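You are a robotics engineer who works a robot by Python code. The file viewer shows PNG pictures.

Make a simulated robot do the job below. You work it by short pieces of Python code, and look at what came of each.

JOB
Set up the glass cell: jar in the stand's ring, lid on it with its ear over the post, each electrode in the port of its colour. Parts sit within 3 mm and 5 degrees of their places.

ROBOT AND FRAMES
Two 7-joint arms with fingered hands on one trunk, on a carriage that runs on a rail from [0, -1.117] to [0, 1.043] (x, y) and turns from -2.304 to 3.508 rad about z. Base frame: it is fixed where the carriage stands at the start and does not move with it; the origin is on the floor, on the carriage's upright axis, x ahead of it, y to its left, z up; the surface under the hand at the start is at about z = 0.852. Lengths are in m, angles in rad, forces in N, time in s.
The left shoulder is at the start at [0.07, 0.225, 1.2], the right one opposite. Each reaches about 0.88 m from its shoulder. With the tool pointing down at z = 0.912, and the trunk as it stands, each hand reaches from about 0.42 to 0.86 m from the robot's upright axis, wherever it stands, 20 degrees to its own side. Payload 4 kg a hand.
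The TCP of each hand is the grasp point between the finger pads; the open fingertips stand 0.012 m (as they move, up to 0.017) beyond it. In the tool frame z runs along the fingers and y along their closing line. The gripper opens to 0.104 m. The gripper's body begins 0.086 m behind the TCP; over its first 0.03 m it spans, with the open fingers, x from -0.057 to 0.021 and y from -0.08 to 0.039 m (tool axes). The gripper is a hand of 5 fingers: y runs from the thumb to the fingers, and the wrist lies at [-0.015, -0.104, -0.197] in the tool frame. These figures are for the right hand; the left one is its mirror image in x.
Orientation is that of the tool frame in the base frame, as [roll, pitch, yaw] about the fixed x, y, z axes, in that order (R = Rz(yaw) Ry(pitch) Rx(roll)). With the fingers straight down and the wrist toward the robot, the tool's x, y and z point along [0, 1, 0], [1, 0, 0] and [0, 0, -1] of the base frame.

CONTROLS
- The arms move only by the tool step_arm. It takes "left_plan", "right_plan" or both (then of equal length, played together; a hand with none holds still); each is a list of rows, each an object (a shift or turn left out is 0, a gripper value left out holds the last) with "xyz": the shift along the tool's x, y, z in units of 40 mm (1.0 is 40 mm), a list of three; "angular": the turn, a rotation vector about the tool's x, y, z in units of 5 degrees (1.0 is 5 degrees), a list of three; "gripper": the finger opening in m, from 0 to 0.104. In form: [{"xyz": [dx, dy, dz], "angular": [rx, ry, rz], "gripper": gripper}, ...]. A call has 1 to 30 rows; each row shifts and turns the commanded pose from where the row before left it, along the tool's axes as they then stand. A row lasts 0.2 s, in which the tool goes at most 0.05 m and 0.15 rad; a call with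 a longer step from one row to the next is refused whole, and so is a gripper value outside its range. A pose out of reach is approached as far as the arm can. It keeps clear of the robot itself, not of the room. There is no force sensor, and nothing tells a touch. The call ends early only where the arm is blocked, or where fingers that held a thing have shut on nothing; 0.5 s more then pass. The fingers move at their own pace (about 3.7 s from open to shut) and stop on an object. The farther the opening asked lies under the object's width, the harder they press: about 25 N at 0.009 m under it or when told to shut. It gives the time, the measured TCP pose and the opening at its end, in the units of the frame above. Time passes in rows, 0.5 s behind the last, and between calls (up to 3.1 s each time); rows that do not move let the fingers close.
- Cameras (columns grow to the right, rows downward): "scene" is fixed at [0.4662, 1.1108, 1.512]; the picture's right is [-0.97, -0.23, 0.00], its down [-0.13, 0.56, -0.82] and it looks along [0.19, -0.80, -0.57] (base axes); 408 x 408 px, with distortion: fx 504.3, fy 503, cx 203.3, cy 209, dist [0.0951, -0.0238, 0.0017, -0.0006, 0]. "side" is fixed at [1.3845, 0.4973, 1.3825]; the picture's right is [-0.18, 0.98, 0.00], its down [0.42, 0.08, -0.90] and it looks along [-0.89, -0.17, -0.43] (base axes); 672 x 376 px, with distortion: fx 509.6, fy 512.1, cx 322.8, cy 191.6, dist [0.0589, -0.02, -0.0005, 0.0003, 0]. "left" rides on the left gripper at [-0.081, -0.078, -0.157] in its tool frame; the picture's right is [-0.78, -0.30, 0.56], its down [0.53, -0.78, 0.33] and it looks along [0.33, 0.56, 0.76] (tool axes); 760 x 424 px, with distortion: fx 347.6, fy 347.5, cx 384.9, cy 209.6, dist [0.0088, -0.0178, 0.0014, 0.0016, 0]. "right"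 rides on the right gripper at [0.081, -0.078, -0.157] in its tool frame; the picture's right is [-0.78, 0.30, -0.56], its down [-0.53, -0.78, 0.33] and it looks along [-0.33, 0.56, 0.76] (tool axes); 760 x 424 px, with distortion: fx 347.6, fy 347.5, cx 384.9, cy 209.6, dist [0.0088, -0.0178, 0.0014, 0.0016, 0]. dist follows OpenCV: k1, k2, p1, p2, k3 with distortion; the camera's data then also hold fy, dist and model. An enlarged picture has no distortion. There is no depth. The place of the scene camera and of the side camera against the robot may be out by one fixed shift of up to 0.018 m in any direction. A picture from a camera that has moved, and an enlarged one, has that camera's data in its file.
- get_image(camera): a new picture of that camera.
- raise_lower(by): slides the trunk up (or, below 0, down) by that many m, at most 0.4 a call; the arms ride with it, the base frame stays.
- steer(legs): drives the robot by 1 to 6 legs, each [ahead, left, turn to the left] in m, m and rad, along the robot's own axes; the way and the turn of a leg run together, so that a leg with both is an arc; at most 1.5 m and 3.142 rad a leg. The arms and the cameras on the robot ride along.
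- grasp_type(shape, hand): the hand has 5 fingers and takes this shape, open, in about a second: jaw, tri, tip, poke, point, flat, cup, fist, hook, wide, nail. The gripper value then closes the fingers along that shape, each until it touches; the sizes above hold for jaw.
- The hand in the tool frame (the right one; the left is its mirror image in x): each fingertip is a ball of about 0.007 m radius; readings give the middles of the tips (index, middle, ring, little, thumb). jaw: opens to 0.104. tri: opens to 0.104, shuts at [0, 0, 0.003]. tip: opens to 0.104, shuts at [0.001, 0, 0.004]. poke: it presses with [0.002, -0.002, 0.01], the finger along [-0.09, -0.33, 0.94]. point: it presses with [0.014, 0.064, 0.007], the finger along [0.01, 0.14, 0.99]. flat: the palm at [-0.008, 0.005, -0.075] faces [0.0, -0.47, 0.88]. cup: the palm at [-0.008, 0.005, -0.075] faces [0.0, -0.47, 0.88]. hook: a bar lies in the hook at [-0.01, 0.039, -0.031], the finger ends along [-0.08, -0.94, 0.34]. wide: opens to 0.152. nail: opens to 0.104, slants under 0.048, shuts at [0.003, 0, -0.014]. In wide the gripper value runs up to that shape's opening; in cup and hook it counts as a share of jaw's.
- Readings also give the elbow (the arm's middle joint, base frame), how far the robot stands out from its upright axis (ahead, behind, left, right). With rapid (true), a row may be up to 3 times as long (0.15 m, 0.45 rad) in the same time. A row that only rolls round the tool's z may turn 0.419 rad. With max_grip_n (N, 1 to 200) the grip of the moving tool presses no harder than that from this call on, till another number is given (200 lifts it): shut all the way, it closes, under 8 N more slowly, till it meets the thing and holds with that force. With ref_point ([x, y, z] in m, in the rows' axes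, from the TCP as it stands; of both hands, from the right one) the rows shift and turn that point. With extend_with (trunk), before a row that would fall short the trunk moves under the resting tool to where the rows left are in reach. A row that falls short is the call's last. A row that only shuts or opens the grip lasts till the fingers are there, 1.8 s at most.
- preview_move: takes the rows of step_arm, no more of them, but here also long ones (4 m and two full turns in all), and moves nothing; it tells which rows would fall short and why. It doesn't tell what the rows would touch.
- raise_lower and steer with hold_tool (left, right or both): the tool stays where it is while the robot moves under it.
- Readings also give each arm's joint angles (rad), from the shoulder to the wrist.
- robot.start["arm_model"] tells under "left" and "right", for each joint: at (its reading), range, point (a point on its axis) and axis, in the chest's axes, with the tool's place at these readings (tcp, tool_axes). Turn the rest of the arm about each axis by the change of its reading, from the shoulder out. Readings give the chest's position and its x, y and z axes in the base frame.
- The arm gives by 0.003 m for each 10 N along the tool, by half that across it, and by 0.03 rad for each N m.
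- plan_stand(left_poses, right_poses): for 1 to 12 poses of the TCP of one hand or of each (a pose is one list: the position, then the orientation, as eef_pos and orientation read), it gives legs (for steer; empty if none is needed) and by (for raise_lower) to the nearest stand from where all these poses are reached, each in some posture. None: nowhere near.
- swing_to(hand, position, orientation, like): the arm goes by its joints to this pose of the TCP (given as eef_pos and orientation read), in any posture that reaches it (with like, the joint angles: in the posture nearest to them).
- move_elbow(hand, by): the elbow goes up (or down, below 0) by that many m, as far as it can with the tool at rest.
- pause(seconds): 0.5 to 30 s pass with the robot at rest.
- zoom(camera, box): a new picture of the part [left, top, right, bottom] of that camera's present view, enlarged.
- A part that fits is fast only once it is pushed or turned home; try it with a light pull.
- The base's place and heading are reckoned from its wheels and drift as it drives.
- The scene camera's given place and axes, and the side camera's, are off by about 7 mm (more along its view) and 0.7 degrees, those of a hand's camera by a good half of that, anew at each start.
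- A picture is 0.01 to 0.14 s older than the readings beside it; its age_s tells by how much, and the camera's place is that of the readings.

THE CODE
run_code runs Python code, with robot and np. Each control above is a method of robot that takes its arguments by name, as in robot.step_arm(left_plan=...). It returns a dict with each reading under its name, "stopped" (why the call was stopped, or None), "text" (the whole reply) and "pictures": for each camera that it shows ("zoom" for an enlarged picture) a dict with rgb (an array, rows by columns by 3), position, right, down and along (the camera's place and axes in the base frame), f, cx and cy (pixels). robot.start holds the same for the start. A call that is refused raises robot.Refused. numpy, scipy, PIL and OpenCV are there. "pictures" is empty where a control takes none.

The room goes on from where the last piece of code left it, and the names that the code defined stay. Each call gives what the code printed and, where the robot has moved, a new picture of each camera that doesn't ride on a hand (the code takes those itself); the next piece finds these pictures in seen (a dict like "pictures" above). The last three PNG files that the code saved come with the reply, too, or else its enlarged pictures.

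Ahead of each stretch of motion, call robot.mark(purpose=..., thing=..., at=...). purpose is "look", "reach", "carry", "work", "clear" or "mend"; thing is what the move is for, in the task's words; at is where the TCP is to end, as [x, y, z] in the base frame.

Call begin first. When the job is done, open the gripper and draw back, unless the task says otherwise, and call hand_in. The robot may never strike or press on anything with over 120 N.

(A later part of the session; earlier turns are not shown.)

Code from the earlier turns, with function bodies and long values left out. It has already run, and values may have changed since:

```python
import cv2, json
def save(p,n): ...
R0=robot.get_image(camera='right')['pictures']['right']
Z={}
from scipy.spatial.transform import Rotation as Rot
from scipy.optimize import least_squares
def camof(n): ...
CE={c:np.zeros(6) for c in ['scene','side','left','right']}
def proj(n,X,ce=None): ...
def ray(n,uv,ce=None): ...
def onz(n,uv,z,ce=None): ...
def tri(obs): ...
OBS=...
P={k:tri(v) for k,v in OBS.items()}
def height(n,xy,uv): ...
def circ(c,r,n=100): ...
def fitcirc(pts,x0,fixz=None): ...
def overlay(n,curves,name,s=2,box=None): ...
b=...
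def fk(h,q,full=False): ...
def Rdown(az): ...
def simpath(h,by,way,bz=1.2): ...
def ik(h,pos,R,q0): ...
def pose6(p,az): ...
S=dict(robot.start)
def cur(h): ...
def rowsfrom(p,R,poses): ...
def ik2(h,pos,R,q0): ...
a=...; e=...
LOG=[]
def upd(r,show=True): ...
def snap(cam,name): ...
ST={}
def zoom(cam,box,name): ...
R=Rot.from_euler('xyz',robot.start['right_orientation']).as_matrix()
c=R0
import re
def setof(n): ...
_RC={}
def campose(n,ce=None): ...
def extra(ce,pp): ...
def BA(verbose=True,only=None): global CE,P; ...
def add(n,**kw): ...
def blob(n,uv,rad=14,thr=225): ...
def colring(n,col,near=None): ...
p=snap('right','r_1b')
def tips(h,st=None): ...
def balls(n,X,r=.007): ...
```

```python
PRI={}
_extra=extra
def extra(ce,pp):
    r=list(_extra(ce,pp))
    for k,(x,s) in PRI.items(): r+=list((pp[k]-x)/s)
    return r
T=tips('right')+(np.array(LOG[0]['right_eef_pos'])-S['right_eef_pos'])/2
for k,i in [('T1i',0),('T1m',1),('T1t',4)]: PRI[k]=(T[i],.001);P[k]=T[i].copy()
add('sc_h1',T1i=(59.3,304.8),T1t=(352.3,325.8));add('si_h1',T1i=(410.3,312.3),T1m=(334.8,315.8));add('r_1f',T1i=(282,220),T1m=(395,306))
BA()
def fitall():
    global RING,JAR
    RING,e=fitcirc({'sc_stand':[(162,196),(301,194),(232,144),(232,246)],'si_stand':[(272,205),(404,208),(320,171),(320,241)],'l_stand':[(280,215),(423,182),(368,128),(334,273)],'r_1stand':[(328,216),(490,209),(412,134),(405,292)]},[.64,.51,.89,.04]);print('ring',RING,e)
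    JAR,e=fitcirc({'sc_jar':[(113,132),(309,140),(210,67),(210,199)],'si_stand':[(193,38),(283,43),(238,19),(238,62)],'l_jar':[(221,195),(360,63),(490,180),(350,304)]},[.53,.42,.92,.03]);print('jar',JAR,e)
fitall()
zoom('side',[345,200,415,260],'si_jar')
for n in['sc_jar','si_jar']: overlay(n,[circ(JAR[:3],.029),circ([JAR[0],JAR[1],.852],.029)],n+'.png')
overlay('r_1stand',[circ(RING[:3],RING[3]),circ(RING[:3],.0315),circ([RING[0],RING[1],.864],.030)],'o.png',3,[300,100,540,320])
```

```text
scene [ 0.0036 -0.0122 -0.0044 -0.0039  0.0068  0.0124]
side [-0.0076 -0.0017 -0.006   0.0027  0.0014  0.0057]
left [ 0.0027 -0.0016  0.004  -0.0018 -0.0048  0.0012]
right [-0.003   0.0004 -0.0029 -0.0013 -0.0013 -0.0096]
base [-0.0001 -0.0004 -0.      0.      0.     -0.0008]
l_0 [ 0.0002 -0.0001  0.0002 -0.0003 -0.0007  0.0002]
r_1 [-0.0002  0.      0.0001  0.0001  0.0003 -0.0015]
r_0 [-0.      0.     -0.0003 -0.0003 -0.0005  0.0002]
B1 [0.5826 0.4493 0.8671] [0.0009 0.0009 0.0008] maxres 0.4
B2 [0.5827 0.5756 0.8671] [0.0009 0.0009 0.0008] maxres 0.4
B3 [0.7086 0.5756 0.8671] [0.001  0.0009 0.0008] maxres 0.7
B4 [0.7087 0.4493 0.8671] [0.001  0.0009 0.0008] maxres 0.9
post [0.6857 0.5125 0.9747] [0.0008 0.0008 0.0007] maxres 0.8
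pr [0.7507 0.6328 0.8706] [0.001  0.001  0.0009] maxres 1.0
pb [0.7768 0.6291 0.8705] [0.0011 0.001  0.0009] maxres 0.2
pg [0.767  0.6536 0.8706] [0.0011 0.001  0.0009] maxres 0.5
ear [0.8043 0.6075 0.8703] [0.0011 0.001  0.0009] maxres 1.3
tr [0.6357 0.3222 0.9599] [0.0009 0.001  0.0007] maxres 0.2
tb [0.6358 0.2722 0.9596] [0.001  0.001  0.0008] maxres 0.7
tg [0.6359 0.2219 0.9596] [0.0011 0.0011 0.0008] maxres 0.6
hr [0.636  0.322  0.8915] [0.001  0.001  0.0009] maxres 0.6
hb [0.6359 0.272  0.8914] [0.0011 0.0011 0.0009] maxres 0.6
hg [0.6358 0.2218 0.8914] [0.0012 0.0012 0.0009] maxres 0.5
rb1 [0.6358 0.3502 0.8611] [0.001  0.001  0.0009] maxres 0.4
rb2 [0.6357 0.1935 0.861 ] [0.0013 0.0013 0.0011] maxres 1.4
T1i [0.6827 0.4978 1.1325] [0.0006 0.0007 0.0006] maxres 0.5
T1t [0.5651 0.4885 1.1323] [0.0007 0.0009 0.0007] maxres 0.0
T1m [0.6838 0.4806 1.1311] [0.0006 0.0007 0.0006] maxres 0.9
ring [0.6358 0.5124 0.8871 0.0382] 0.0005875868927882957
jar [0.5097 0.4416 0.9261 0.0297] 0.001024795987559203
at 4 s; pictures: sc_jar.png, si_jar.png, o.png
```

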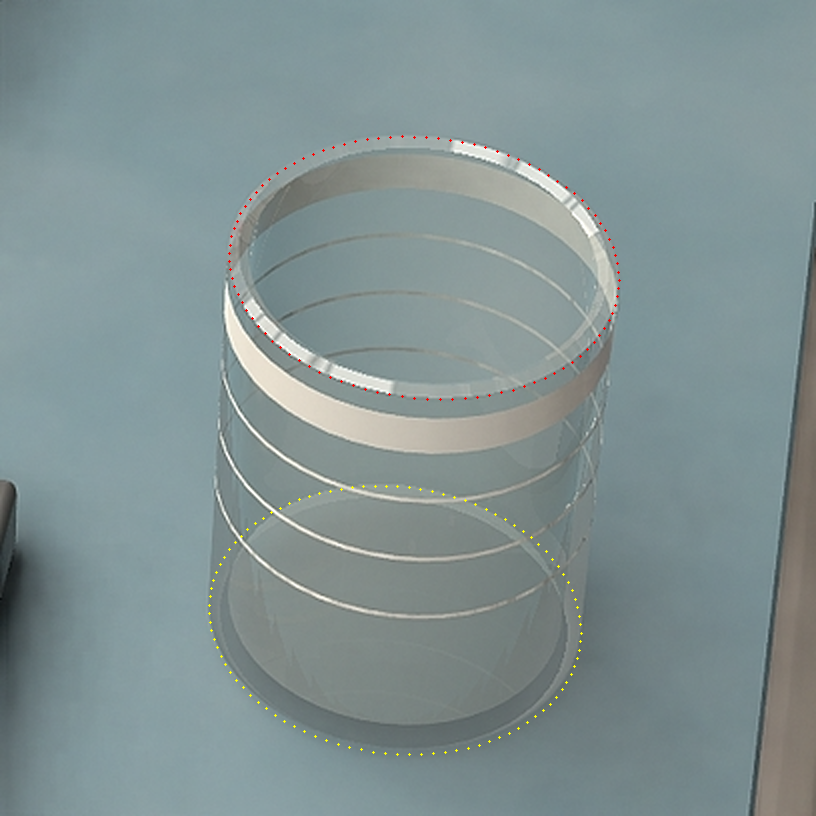

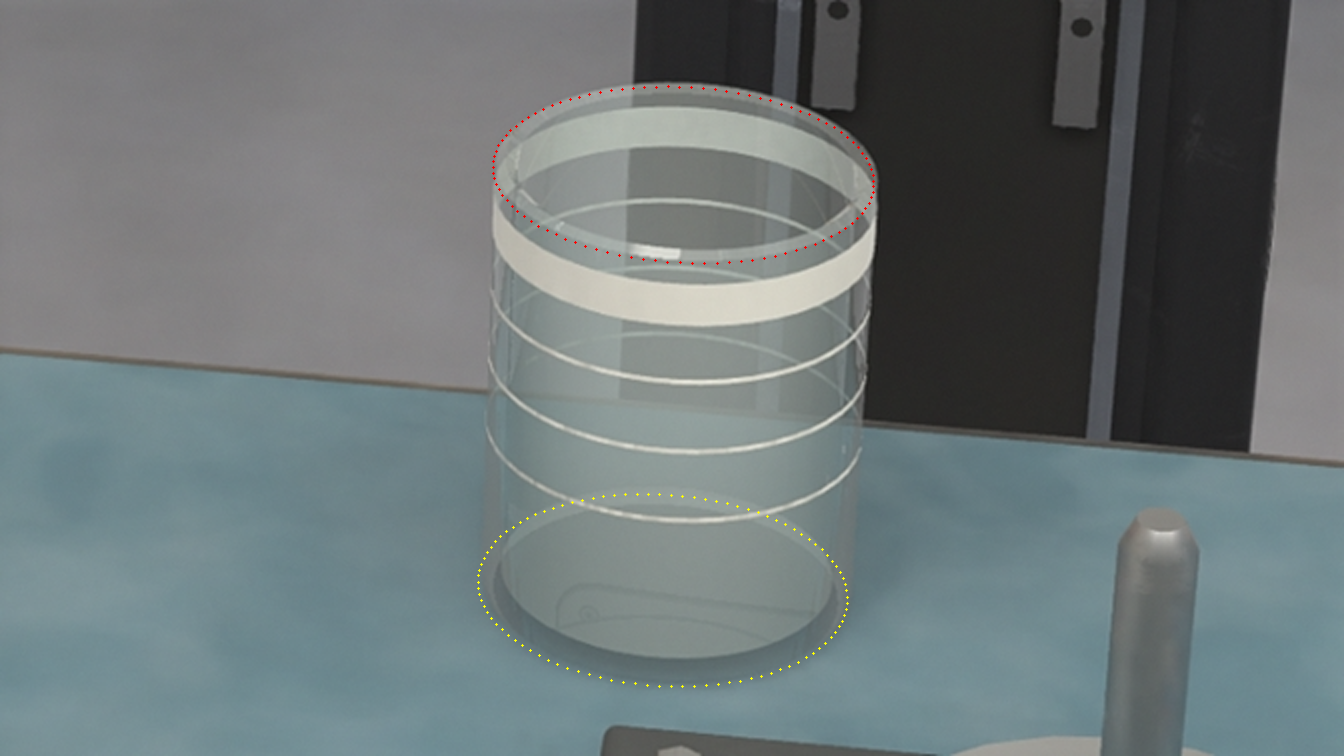

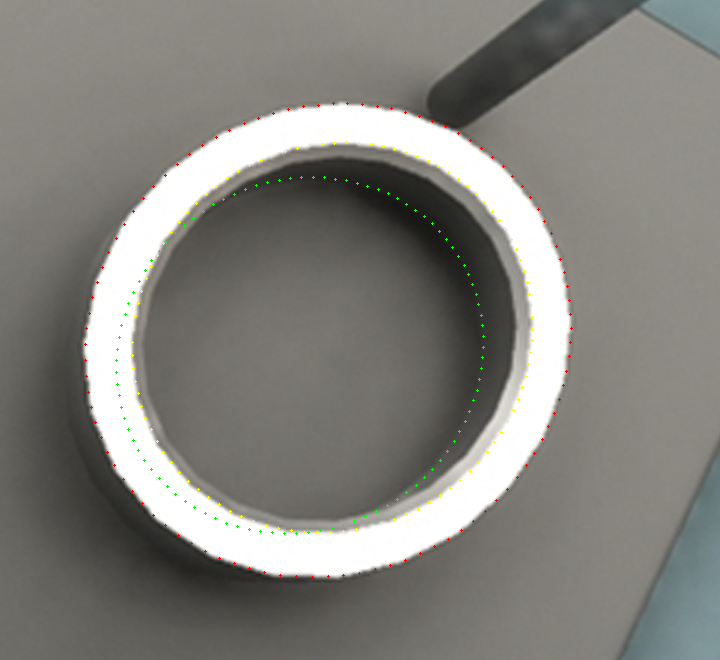

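```python
from scipy.spatial.transform import Slerp
CMD={h:(np.mean([l[h+'_eef_pos'] for l in LOG],0),cur(h)[1]) for h in('left','right')}
def mkpath(h,vias,R1=None,speed=.03,rot=.09,grip=None,blend=.04,nmin=2,rspan=(0,1),gat=0,n=None):
    p0,R0=CMD[h];R1=R0 if R1 is None else R1
    pts=[p0]+[np.array(v,float) for v in vias];dense=[pts[0]]
    for i in range(1,len(pts)-1):
        a,b,c=pts[i-1:i+2];la=np.linalg.norm(a-b);lc=np.linalg.norm(c-b)
        A=b+(a-b)/la*min(blend,la*(.6 if i==1 else .5));C=b+(c-b)/lc*min(blend,lc*(.6 if i==len(pts)-2 else .5))
        for t in np.linspace(0,1,15): dense.append((1-t)**2*A+2*t*(1-t)*b+t*t*C)
    dense.append(pts[-1]);dense=np.array(dense);s=np.r_[0,np.cumsum(np.linalg.norm(np.diff(dense,axis=0),axis=1)+1e-12)]
    rv=Rot.from_matrix(R0.T@R1).as_rotvec()
    n=n or int(min(30,max(nmin,np.ceil(1.3*s[-1]/speed),np.ceil(1.3*np.linalg.norm(rv)/rot/(rspan[1]-rspan[0])))))
    out=[]
    for i in range(1,n+1):
        t=i/n;u=.4*t+.6*(3*t*t-2*t**3)
        p=np.array([np.interp(u*s[-1],s,dense[:,j]) for j in range(3)]);w=np.clip((u-rspan[0])/(rspan[1]-rspan[0]),0,1)
        out.append((p,R0@Rot.from_rotvec(rv*w).as_matrix(),grip if u>=gat else None))
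    return out
def report(h):
    p,R=cur(h);print(h,'t',S['time'],'pos',p,'cmd',CMD[h][0],'err mm',np.round((p-CMD[h][0])*1e3,1),'rot err',Rot.from_matrix(R@CMD[h][1].T).as_rotvec(),'w',S[h+'_gripper_width'],'stopped',S['stopped']);print('  q',S[h+'_joint angles'],'chest',S['chest position'],'tips',S[h+'_fingertips'])
def play(left=None,right=None,**kw):
    a={}
    for h,ps in(('left',left),('right',right)):
        if ps: a[h+'_plan']=rowsfrom(*CMD[h],ps)
    pv=robot.preview_move(**a)['text']
    if 'every row is in reach' not in pv: print(pv);raise RuntimeError('reach')
    r=upd(robot.step_arm(**a,**kw),False)
    for h,ps in(('left',left),('right',right)):
        if ps: CMD[h]=(ps[-1][0],ps[-1][1]);report(h)
    if r['stopped']: print(r['text'])
    return r
robot.mark(purpose='reach',thing='jar',at=[.5094,.442,.919])
r=play(right=mkpath('right',[[.5094,.442,1.02],[.5094,.442,.962]],Rdown(-20),grip=.085))
p=snap('right','r_2')
overlay('r_2',[circ([.5094,.442,.9265],.029,40),circ([.5094,.442,.852],.029,40),circ(RING[:3],RING[3],40)]+balls('r_2',tips('right')[[0,1,4]]),'r_2.png')
```

```text
right t 6.9 pos [0.5082 0.4414 0.9641] cmd [0.5094 0.442  0.962 ] err mm [-1.2 -0.6  2.1] rot err [ 0.0034  0.0005 -0.0007] w 0.086 stopped None
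  q [1.496, 0.387, -1.606, 1.974, -2.267, 1.763, -1.248] chest [-0.0006, 0.4754, 1.1984] tips [[0.0091, 0.0491, 0.0048], [-0.0082, 0.0502, 0.0036], [-0.0241, -0.0082, -0.0546], [-0.0368, -0.0079, -0.0623], [0.0002, -0.0502, 0.0026]]
at 7 s; pictures: scene, side, r_2.png
```

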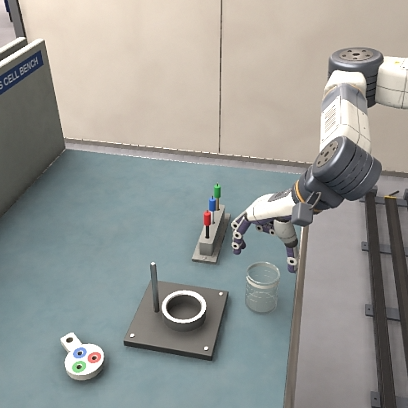

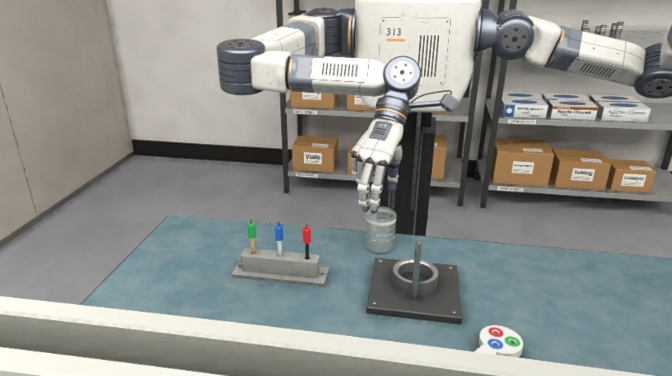

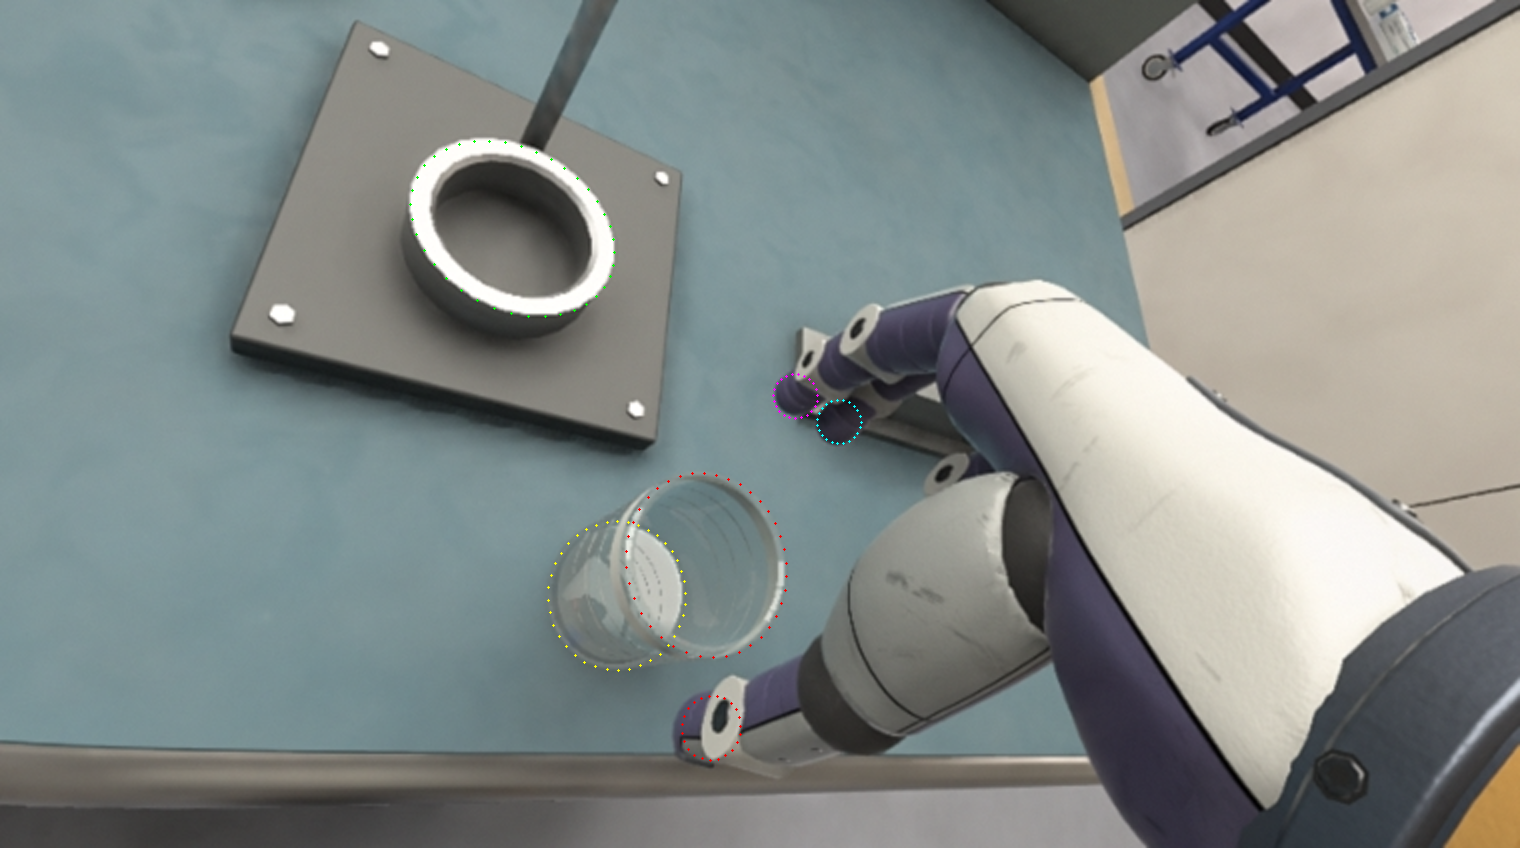

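```python
def autobolts(n,keys=('B1','B2','B3','B4'),rad=20):
    for k in keys:
        uv=proj(n,P[k])[0];b=blob(n,uv,rad);b=blob(n,b,rad);print(k,uv,np.array(b));add(n,**{k:b})
zoom('right',[110,5,350,230],'r_2s');autobolts('r_2s');BA(only=['B1','B3','post']);fitall()
r=play(right=mkpath('right',[[.5098,.4424,.914]],speed=.018))
r=play(right=[(*CMD['right'],.045)]*2,max_grip_n=14)
p=snap('right','r_3')
zoom('scene',[215,225,315,325],'sc_3');zoom('side',[345,190,415,260],'si_3')
```

```text
B1 [546.7937 374.5693] [546.0615 374.3231]
B2 [219.7574 286.5824] [217.5725 285.1884]
B3 [307.6451  41.7517] [307.2333  38.92  ]
B4 [570.0463 161.2031] [569.7778 159.6914]
scene [ 0.0029 -0.0123 -0.0041 -0.0041  0.0076  0.0124]
side [-0.0078 -0.0015 -0.0054  0.003   0.0019  0.0059]
left [ 0.0028 -0.0018  0.004  -0.0016 -0.0045  0.0016]
right [-0.003   0.0002 -0.0025 -0.0024 -0.0013 -0.0103]
base [-0.0002  0.0002  0.      0.     -0.     -0.0009]
l_0 [ 0.0002 -0.0001  0.0002 -0.0003 -0.0007  0.0003]
r_1 [-0.0001 -0.     -0.0002  0.0003  0.0001 -0.0005]
r_0 [-0.      0.     -0.0003 -0.0002 -0.0006  0.0003]
r_2 [-0.      0.      0.0004 -0.0004  0.0003 -0.0011]
B1 [0.5824 0.4494 0.8673] [0.0008 0.0009 0.0008] maxres 0.4
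B3 [0.7085 0.5756 0.8673] [0.0009 0.0009 0.0008] maxres 0.7
post [0.6856 0.5126 0.9748] [0.0007 0.0007 0.0007] maxres 0.8
ring [0.6357 0.5125 0.8872 0.0382] 0.0005830147463302265
jar [0.5096 0.4418 0.9262 0.0297] 0.0010484779785730307
right t 8.1 pos [0.5093 0.4429 0.9141] cmd [0.5098 0.4424 0.914 ] err mm [-0.5  0.5  0.1] rot err [ 0.0015  0.0012 -0.0007] w 0.086 stopped None
  q [1.424, 0.379, -1.682, 1.943, -2.36, 1.7, -1.215] chest [-0.0005, 0.4755, 1.1984] tips [[0.0091, 0.0491, 0.0048], [-0.0082, 0.0502, 0.0036], [-0.0241, -0.0082, -0.0546], [-0.0368, -0.0079, -0.0623], [0.0002, -0.0502, 0.0026]]
right t 9.6 pos [0.5094 0.4429 0.914 ] cmd [0.5098 0.4424 0.914 ] err mm [-0.4  0.5  0. ] rot err [ 0.0015  0.0012 -0.0007] w 0.0496 stopped None
  q [1.424, 0.379, -1.682, 1.941, -2.361, 1.7, -1.213] chest [-0.0005, 0.4755, 1.1984] tips [[0.0087, 0.0316, 0.0033], [-0.0091, 0.0319, 0.0043], [-0.0246, -0.0069, -0.0621], [-0.0361, -0.0079, -0.0676], [-0.0001, -0.0338, 0.0025]]
at 10 s; pictures: scene, side, r_3.png, sc_3.png, si_3.png
```

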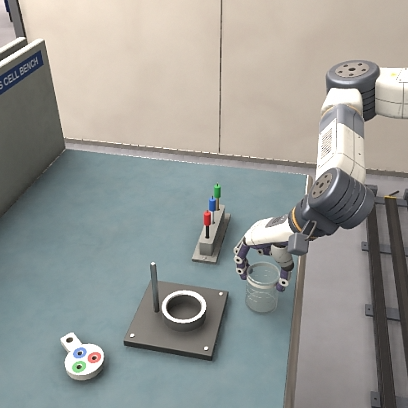

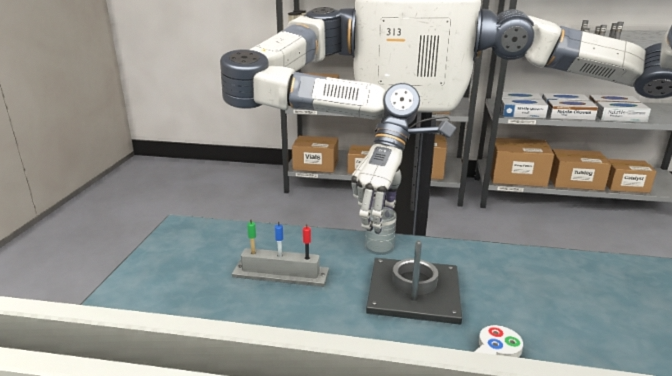

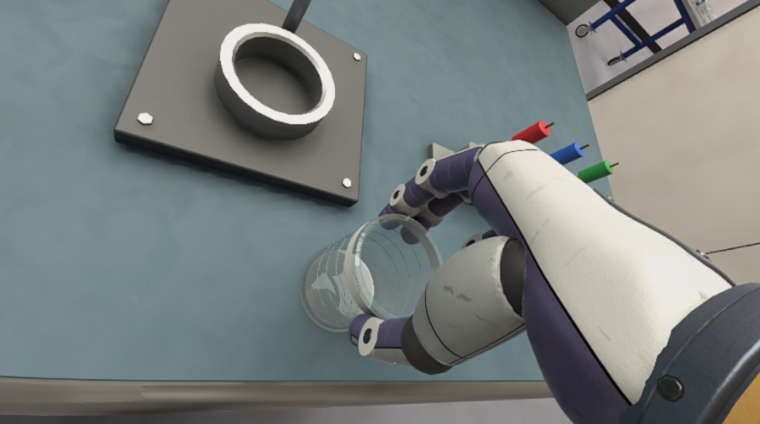

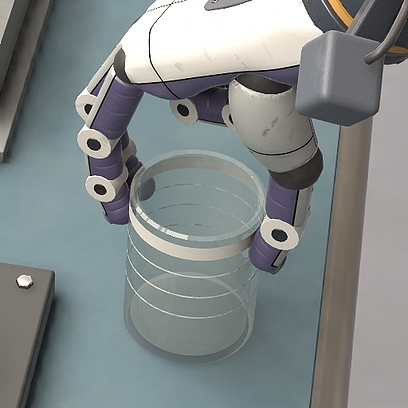

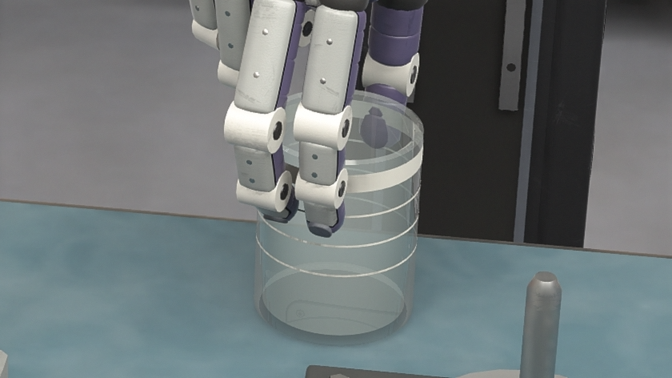

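```python
zoom('right',[120,30,380,210],'r_3s');autobolts('r_3s',('B1','B2','B4'),26);zoom('right',[500,105,630,190],'r_3e')
robot.mark(purpose='carry',thing='jar',at=[.6357,.5125,.926])
r=play(right=mkpath('right',[[.5098,.4424,.985],[.6357,.5125,.985],[.6357,.5125,.957]],Rdown(-50),speed=.025,rspan=(.1,.85)))
p=snap('right','r_4')
zoom('scene',[140,250,230,340],'sc_4');zoom('side',[380,215,455,305],'si_4');zoom('right',[250,200,450,360],'r_4j')
c=CMD['right'][0]
for n in['sc_4','si_4','r_4j']: overlay(n,[circ(c+[0,0,.0125],.029,50),circ(c-[0,0,.062],.029,50),circ(RING[:3],RING[3],50)],n+'.png')
```

```text
B1 [605.7883 356.2117] [607.6463 357.6098]
B2 [135.5523 204.8699] [138.0849 207.3209]
B4 [628.5983  63.9747] [630.4029  64.9496]
right t 12.6 pos [0.6347 0.5124 0.9577] cmd [0.6357 0.5125 0.957 ] err mm [-1.  -0.1  0.7] rot err [ 0.006  -0.0015 -0.0011] w 0.049 stopped None
  q [1.557, -0.08, -1.703, 1.07, -2.1, 1.733, -1.124] chest [-0.0006, 0.4751, 1.2011] tips [[0.0089, 0.0307, 0.0037], [-0.0091, 0.0319, 0.0043], [-0.0254, -0.0046, -0.0651], [-0.0362, -0.0054, -0.0692], [-0.0001, -0.0338, 0.0025]]
at 13 s; pictures: scene, side, sc_4.png, si_4.png, r_4j.png
```

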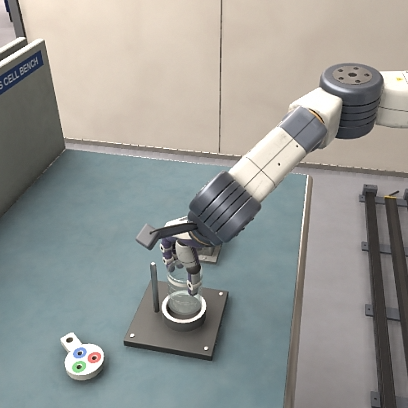

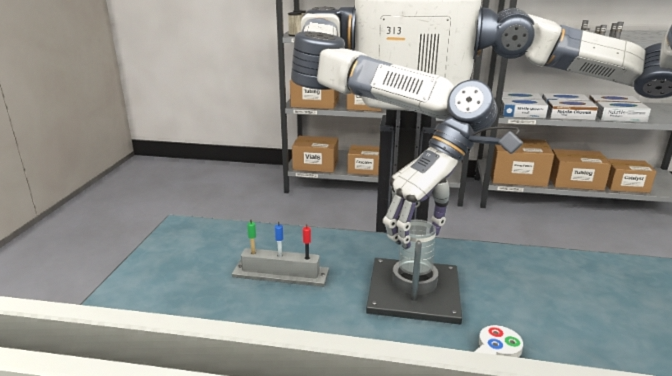

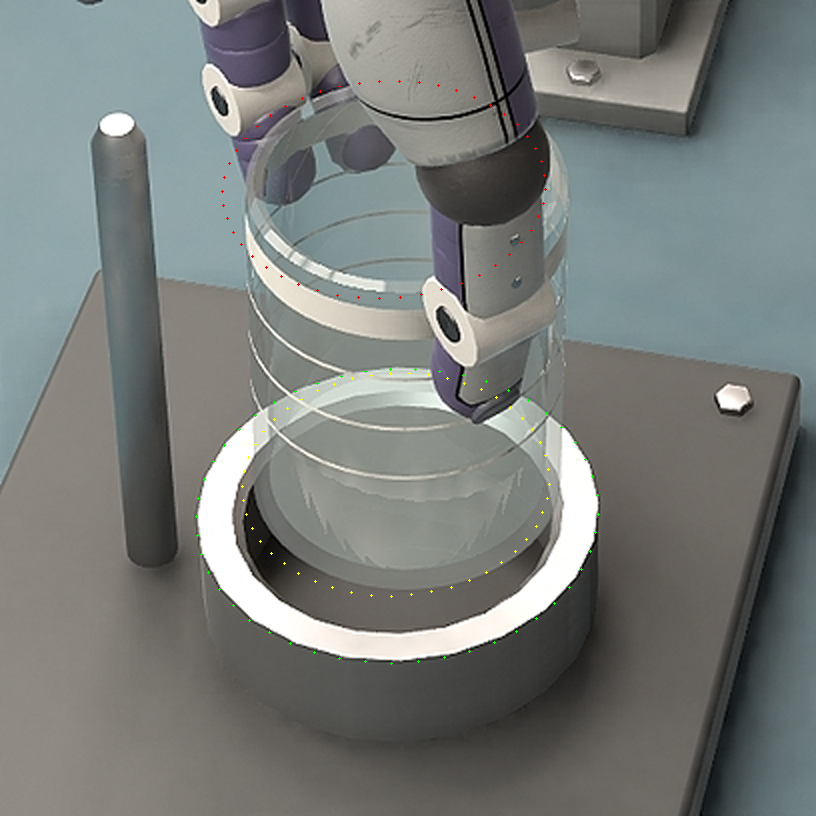

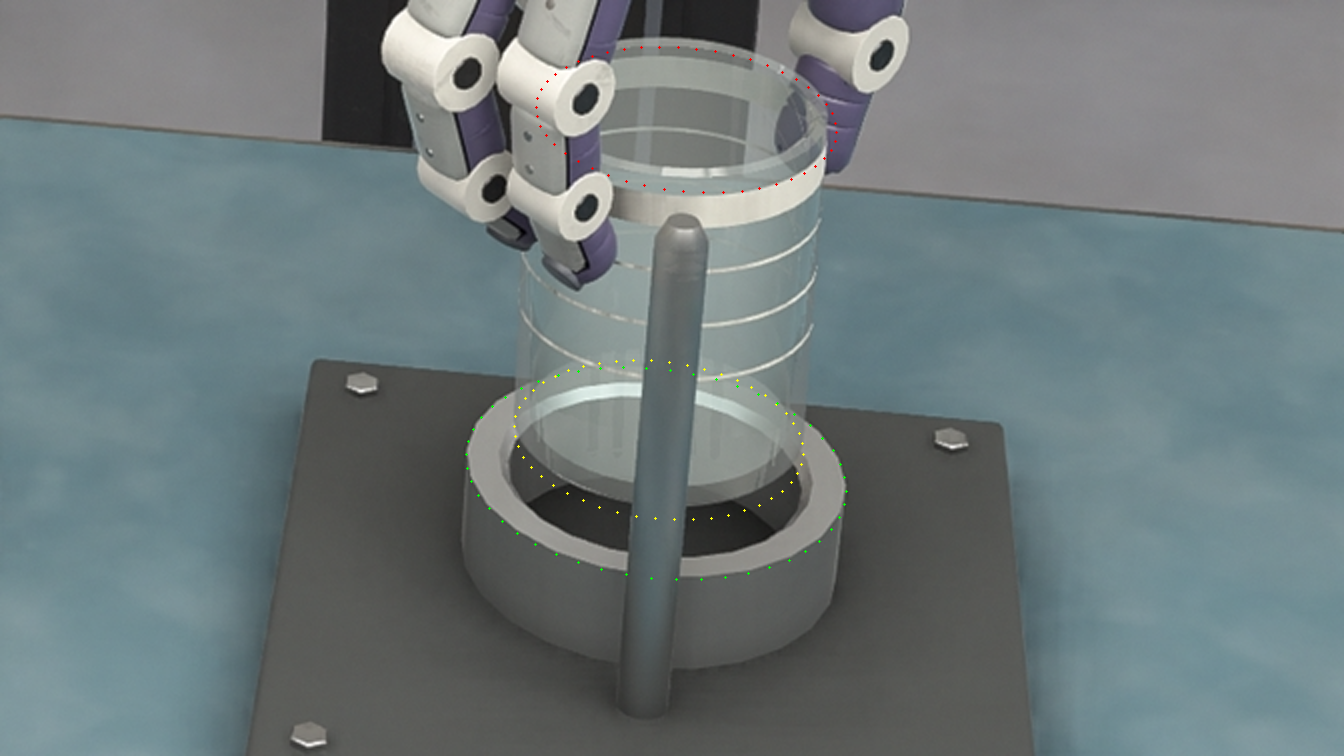

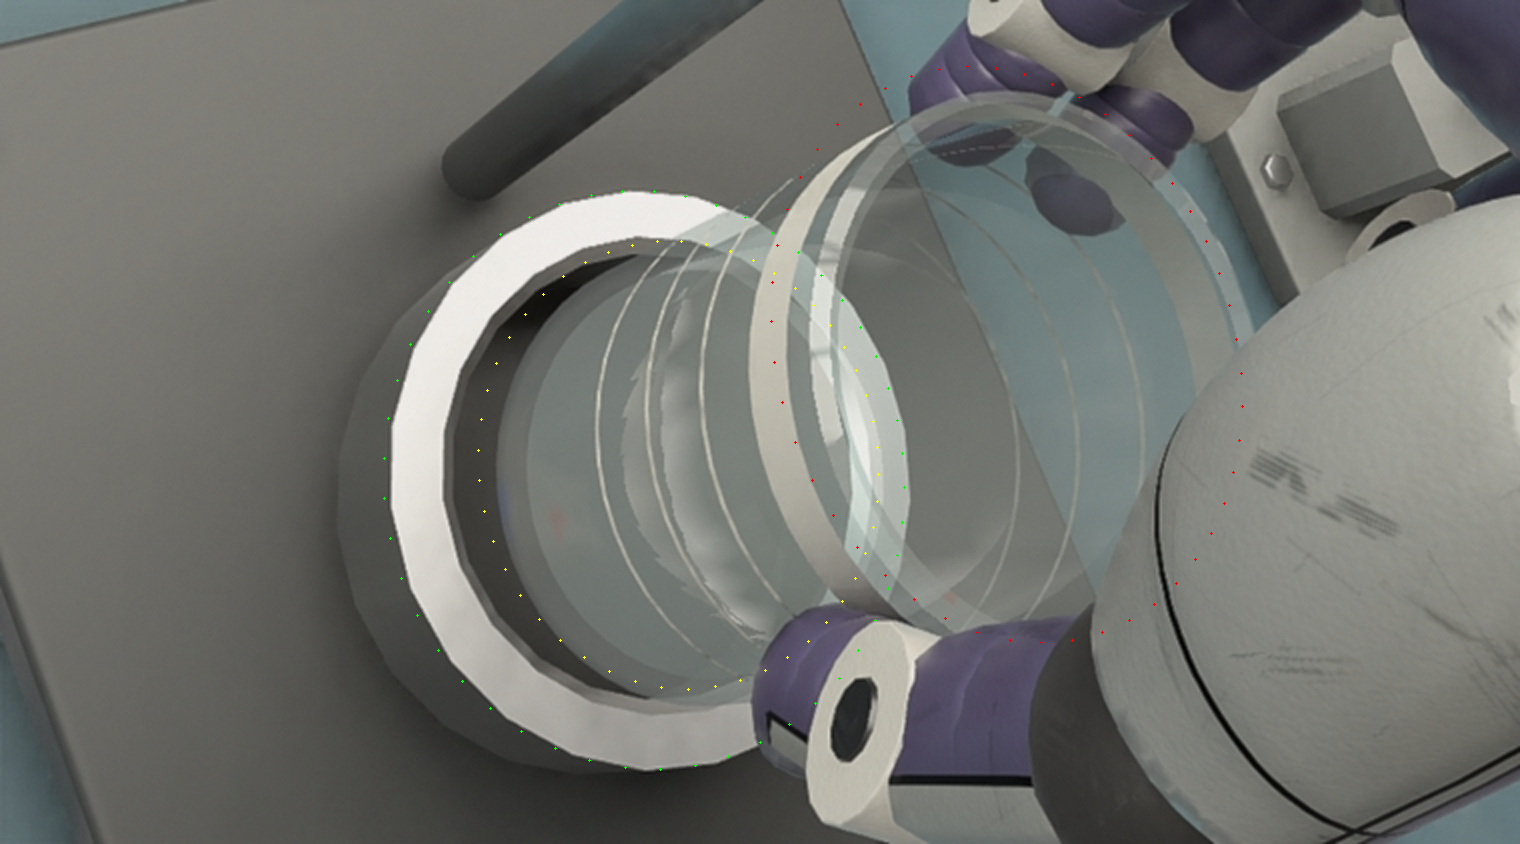

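```python
def h2(l,s=2): return [((u+.5)/s-.5,(v+.5)/s-.5) for u,v in l]
print({k:proj('r_4',P[k]) for k in['B1','B2','B3','B4','post','rb1']})
zoom('right',[130,100,420,424],'r_4s')
add('r_4j',rb1=h2([(1279,171)])[0])
autobolts('r_4s',('B2','B3','B4'),14)
BA(only=['B1','B3','post','rb1']);fitall()
def fitc(pts,x0,r,nrm=(0,0,1)):
    nrm=np.array(nrm,float)
    def f(x):
        o=[]
        for n,l in pts.items():
            for uv in l:
                c,d=ray(n,uv);X=c+d*np.dot(x-c,nrm)/np.dot(d,nrm);o.append(np.linalg.norm(X-x)-r)
        return o
    s=least_squares(f,x0);return s.x,np.round(s.fun*1e3,1)
top={'sc_4':h2([(245,190),(300,275),(385,296),(569,200),(300,105)]),'si_4':h2([(675,38),(828,115),(700,181),(770,58)]),'r_4j':h2([(810,330),(1010,90),(1250,330),(880,140)])}
bot={'sc_4':h2([(253,490),(400,589),(562,500),(300,560),(520,556)]),'si_4':h2([(515,415),(690,507),(806,435),(580,486),(760,490)]),'r_4j':h2([(497,470),(560,310),(560,640),(700,705)])}
a,e=fitc(top,[.635,.512,.97],.029);print(a,e);b,e=fitc(bot,[.635,.512,.895],.029);print(b,e,(a-b)/np.linalg.norm(a-b))
```

```text
{'B1': array([[406.4303, 321.2094]]), 'B2': array([[266.3337, 412.1886]]), 'B3': array([[197.8031, 226.8347]]), 'B4': array([[349.5928, 187.274 ]]), 'post': array([[368.3747, 175.3546]]), 'rb1': array([[447.3864, 232.3082]])}
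code14:53: RuntimeWarning: Mean of empty slice.
  yy,xx=np.nonzero(w);return (xx.mean()+u0,yy.mean()+v0)
numpy/_core/_methods.py:144: RuntimeWarning: invalid value encountered in scalar divide
  ret = ret.dtype.type(ret / rcount)
Traceback (most recent call last):
  File "code20", line 5, in <module>
    autobolts('r_4s',('B2','B3','B4'),14)
    ~~~~~~~~~^^^^^^^^^^^^^^^^^^^^^^^^^^^^
  File "code18", line 3, in autobolts
    uv=proj(n,P[k])[0];b=blob(n,uv,rad);b=blob(n,b,rad);print(k,uv,np.array(b));add(n,**{k:b})
                                          ~~~~^^^^^^^^^
  File "code14", line 52, in blob
    g=Z[n]['rgb'].min(2);u,v=int(uv[0]),int(uv[1]);u0,v0=max(0,u-rad),max(0,v-rad);w=(g[v0:v+rad+1,u0:u+rad+1]>thr)
                             ~~~^^^^^^^
ValueError: cannot convert float NaN to integer
at 13 s; pictures: r_4s.png
```

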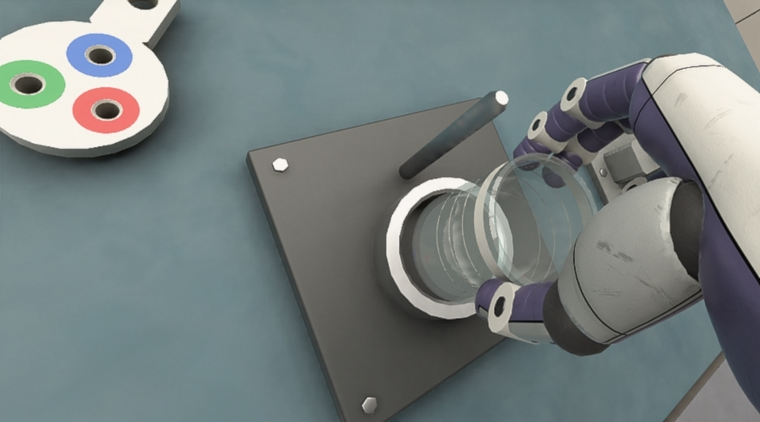

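```python
add('r_4s',B2=(369.5,405),B3=blob('r_4s',(280,164)),post=blob('r_4s',(501,97),10),pb=colring('r_4s','b',(100,55)),pr=colring('r_4s','r',(106,110)))
BA(only=['B1','B2','B3','post','rb1','pb','pr']);fitall()
def fitc(pts,x0,r,nrm=(0,0,1)):
    nrm=np.array(nrm,float)
    def f(x):
        o=[]
        for n,l in pts.items():
            for uv in l:
                c,d=ray(n,uv);X=c+d*np.dot(x-c,nrm)/np.dot(d,nrm);o.append(np.linalg.norm(X-x)-r)
        return o
    s=least_squares(f,x0);return s.x,np.round(s.fun*1e3,1)
top={'sc_4':h2([(245,190),(300,275),(385,296),(569,200),(300,105)]),'si_4':h2([(675,38),(828,115),(700,181),(770,58)]),'r_4j':h2([(810,330),(1010,90),(1250,330),(880,140)])}
bot={'sc_4':h2([(253,490),(400,589),(562,500),(300,560),(520,556)]),'si_4':h2([(515,415),(690,507),(806,435),(580,486),(760,490)]),'r_4j':h2([(497,470),(560,310),(560,640),(700,705)])}
a,e=fitc(top,[.635,.512,.97],.029);print(a,e);b,e=fitc(bot,[.635,.512,.895],.029);print(b,e,(a-b)/np.linalg.norm(a-b))
```

```text
scene [ 0.0031 -0.0125 -0.0038 -0.0043  0.0074  0.0121]
side [-0.0076 -0.0012 -0.0052  0.0033  0.0018  0.0055]
left [ 0.0029 -0.0019  0.0042 -0.0018 -0.0047  0.0015]
right [-0.0032  0.0002 -0.002  -0.0017 -0.0021 -0.01  ]
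base [-0.0002  0.0001  0.      0.     -0.     -0.0008]
l_0 [ 0.0002 -0.0001  0.0002 -0.0003 -0.0007  0.0002]
r_1 [ 0.0001 -0.     -0.0005 -0.      0.0005 -0.0009]
r_0 [-0.      0.     -0.0003 -0.0003 -0.0006  0.0002]
r_2 [ 0.0002  0.0001  0.0002 -0.0002  0.0006 -0.0012]
r_3 [-0.0002 -0.0004 -0.0002  0.0003 -0.0007  0.0003]
r_4 [-0.0002  0.0003  0.0006  0.     -0.0002  0.0003]
B1 [0.5825 0.4495 0.8674] [0.0007 0.0008 0.0007] maxres 0.4
B2 [0.5826 0.5757 0.8674] [0.0007 0.0008 0.0007] maxres 0.5
B3 [0.7085 0.5757 0.8674] [0.0008 0.0008 0.0007] maxres 0.8
post [0.6856 0.5126 0.9748] [0.0006 0.0007 0.0006] maxres 0.8
pr [0.7505 0.6328 0.8708] [0.0009 0.0008 0.0008] maxres 1.1
pb [0.7766 0.6291 0.8707] [0.0009 0.0009 0.0008] maxres 0.2
rb1 [0.6356 0.3504 0.8613] [0.0008 0.0008 0.0008] maxres 0.5
ring [0.6357 0.5125 0.8873 0.0382] 0.0005886996170512068
jar [0.5097 0.4418 0.9263 0.0297] 0.001058766221232365
[0.632  0.5114 0.9697] [-0.1  0.5  0.   0.7  0.7 -0.2 -0.3 -0.2  0.3 -0.9  0.4 -1.   0. ]
[0.6331 0.5123 0.8966] [ 0.4 -0.6  0.6 -0.2  0.4 -0.3  0.5  0.8  0.1 -0.1 -0.3 -0.2 -0.2 -0.3] [-0.0161 -0.0127  0.9998]
at 13 s; pictures: none, as the robot has not moved
```

```python
Rn=Rot.from_rotvec([-.011,.015,0]).as_matrix()@CMD['right'][1]
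c=CMD['right'][0]+[.0033,.0009,0]
ps=[(np.r_[c[:2],z],Rn,None) for z in[.9555,.953,.949,.944,.938,.932,.928,.9255]]
r=play(right=ps)
zoom('scene',[140,250,230,340],'sc_5');zoom('side',[380,225,455,305],'si_5');zoom('right',[250,200,450,360],'r_5j')
for n in['sc_5','si_5','r_5j']: overlay(n,[circ([*RING[:2],.9385],.029,50),circ(RING[:3],RING[3],50)],n+'.png')
```

```text
right t 14.6 pos [0.6398 0.5137 0.9282] cmd [0.639  0.5134 0.9255] err mm [0.8 0.3 2.7] rot err [ 0.0037 -0.0054 -0.0011] w 0.0491 stopped None
  q [1.477, -0.112, -1.674, 0.988, -2.182, 1.719, -1.168] chest [-0.0011, 0.4748, 1.2007] tips [[0.0077, 0.031, 0.0041], [-0.0091, 0.0319, 0.0043], [-0.0254, -0.0046, -0.0651], [-0.0362, -0.0054, -0.0692], [-0.0001, -0.0338, 0.0025]]
at 15 s; pictures: scene, side, sc_5.png, si_5.png, r_5j.png
```

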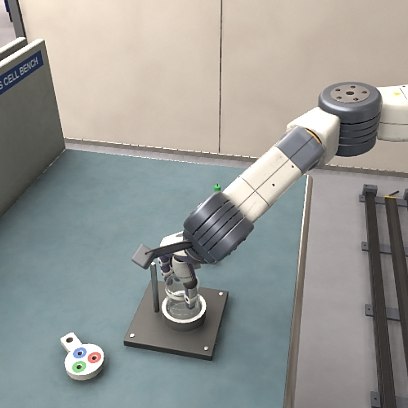

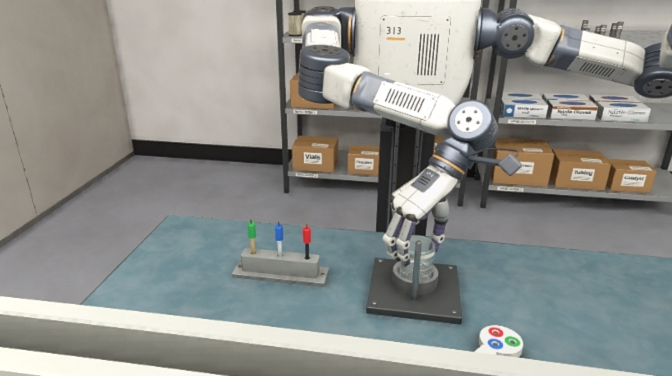

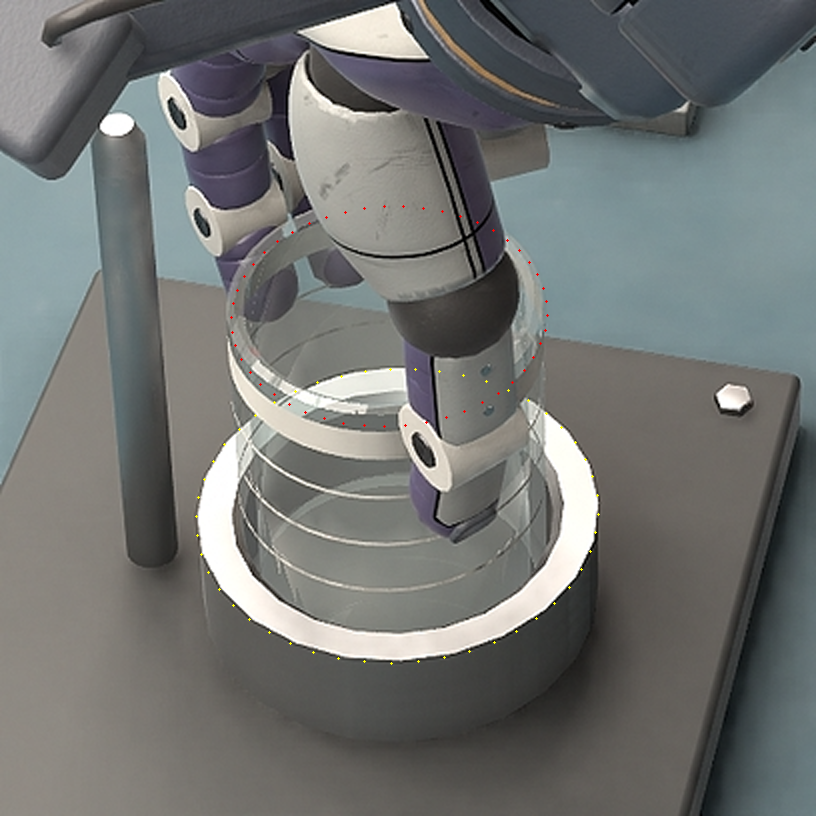

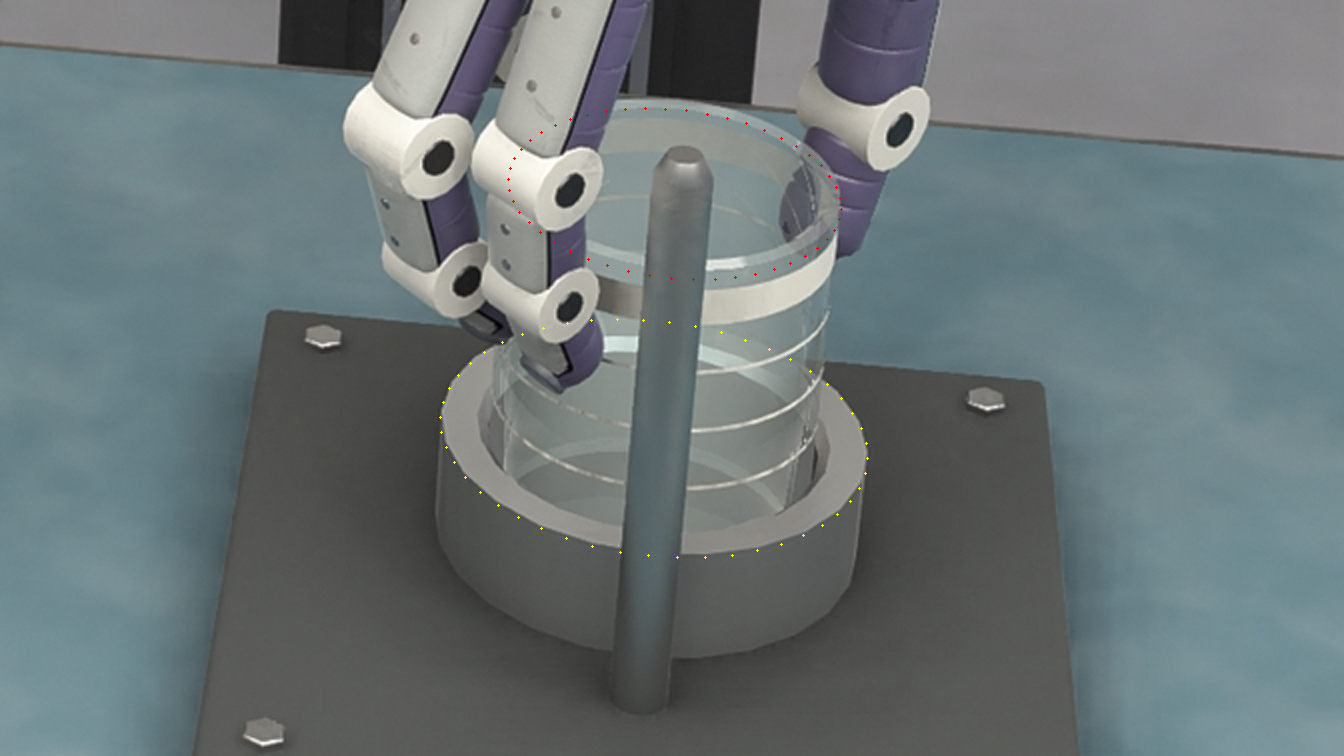

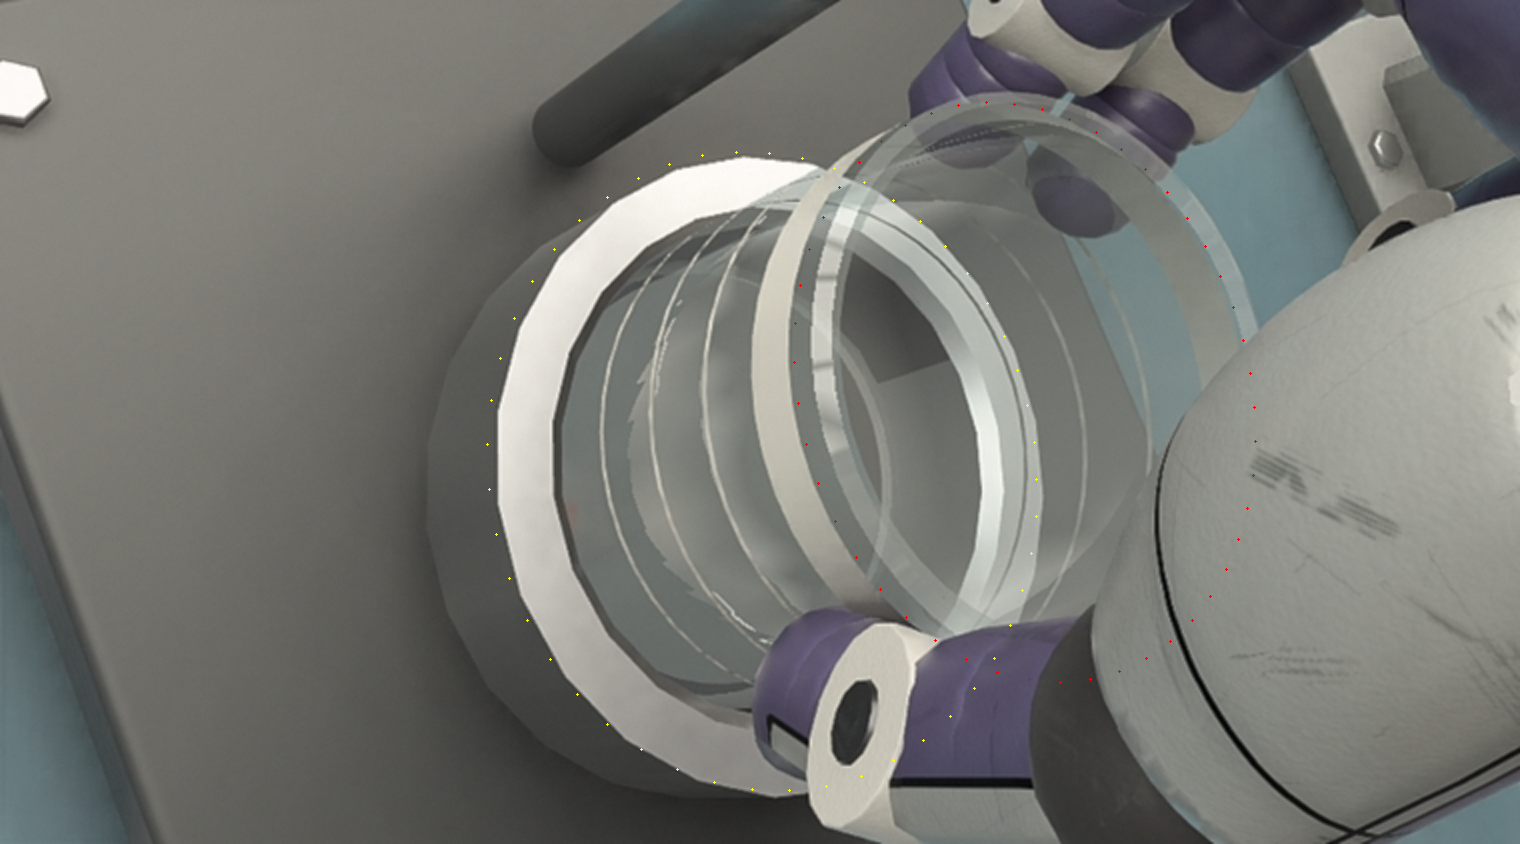

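```python
robot.mark(purpose='clear',thing='jar',at=[.6357,.222,1.0])
r=play(right=[(*CMD['right'],.076)])
c=CMD['right'][0]
r=play(right=mkpath('right',[[c[0],c[1],1.025],[.6357,.26,1.025],[.6357,.222,1.0]],Rdown(15),speed=.032,rspan=(.2,1),blend=.035))
p=snap('right','r_6')
zoom('scene',[140,250,230,340],'sc_6');zoom('side',[380,225,455,305],'si_6')
for n in['sc_6','si_6']: overlay(n,[circ([*RING[:2],.939],.029,50),circ(RING[:3],RING[3],50)],n+'.png')
```

```text
right t 16.0 pos [0.6387 0.5136 0.9253] cmd [0.639  0.5134 0.9255] err mm [-0.3  0.2 -0.2] rot err [ 0.0053 -0.0041 -0.0012] w 0.0784 stopped None
  q [1.473, -0.11, -1.676, 0.988, -2.183, 1.716, -1.166] chest [0.0006, 0.4759, 1.2004] tips [[0.0083, 0.0455, 0.0037], [-0.0094, 0.0457, 0.0037], [-0.0251, -0.0067, -0.0578], [-0.0365, -0.008, -0.0628], [0.0001, -0.0457, 0.003]]
right t 20.6 pos [0.6361 0.2227 0.9994] cmd [0.6357 0.222  1.    ] err mm [ 0.4  0.7 -0.6] rot err [ 0.0004 -0.0015 -0.0016] w 0.0784 stopped None
  q [1.559, 0.962, -1.566, 1.674, -1.899, 0.993, -2.588] chest [0.0007, 0.4757, 1.2004] tips [[0.0083, 0.0455, 0.0037], [-0.0094, 0.0457, 0.0037], [-0.0244, -0.0074, -0.0559], [-0.0367, -0.0086, -0.0619], [0.0001, -0.0457, 0.003]]
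at 21 s; pictures: scene, side, r_6.png, sc_6.png, si_6.png
```

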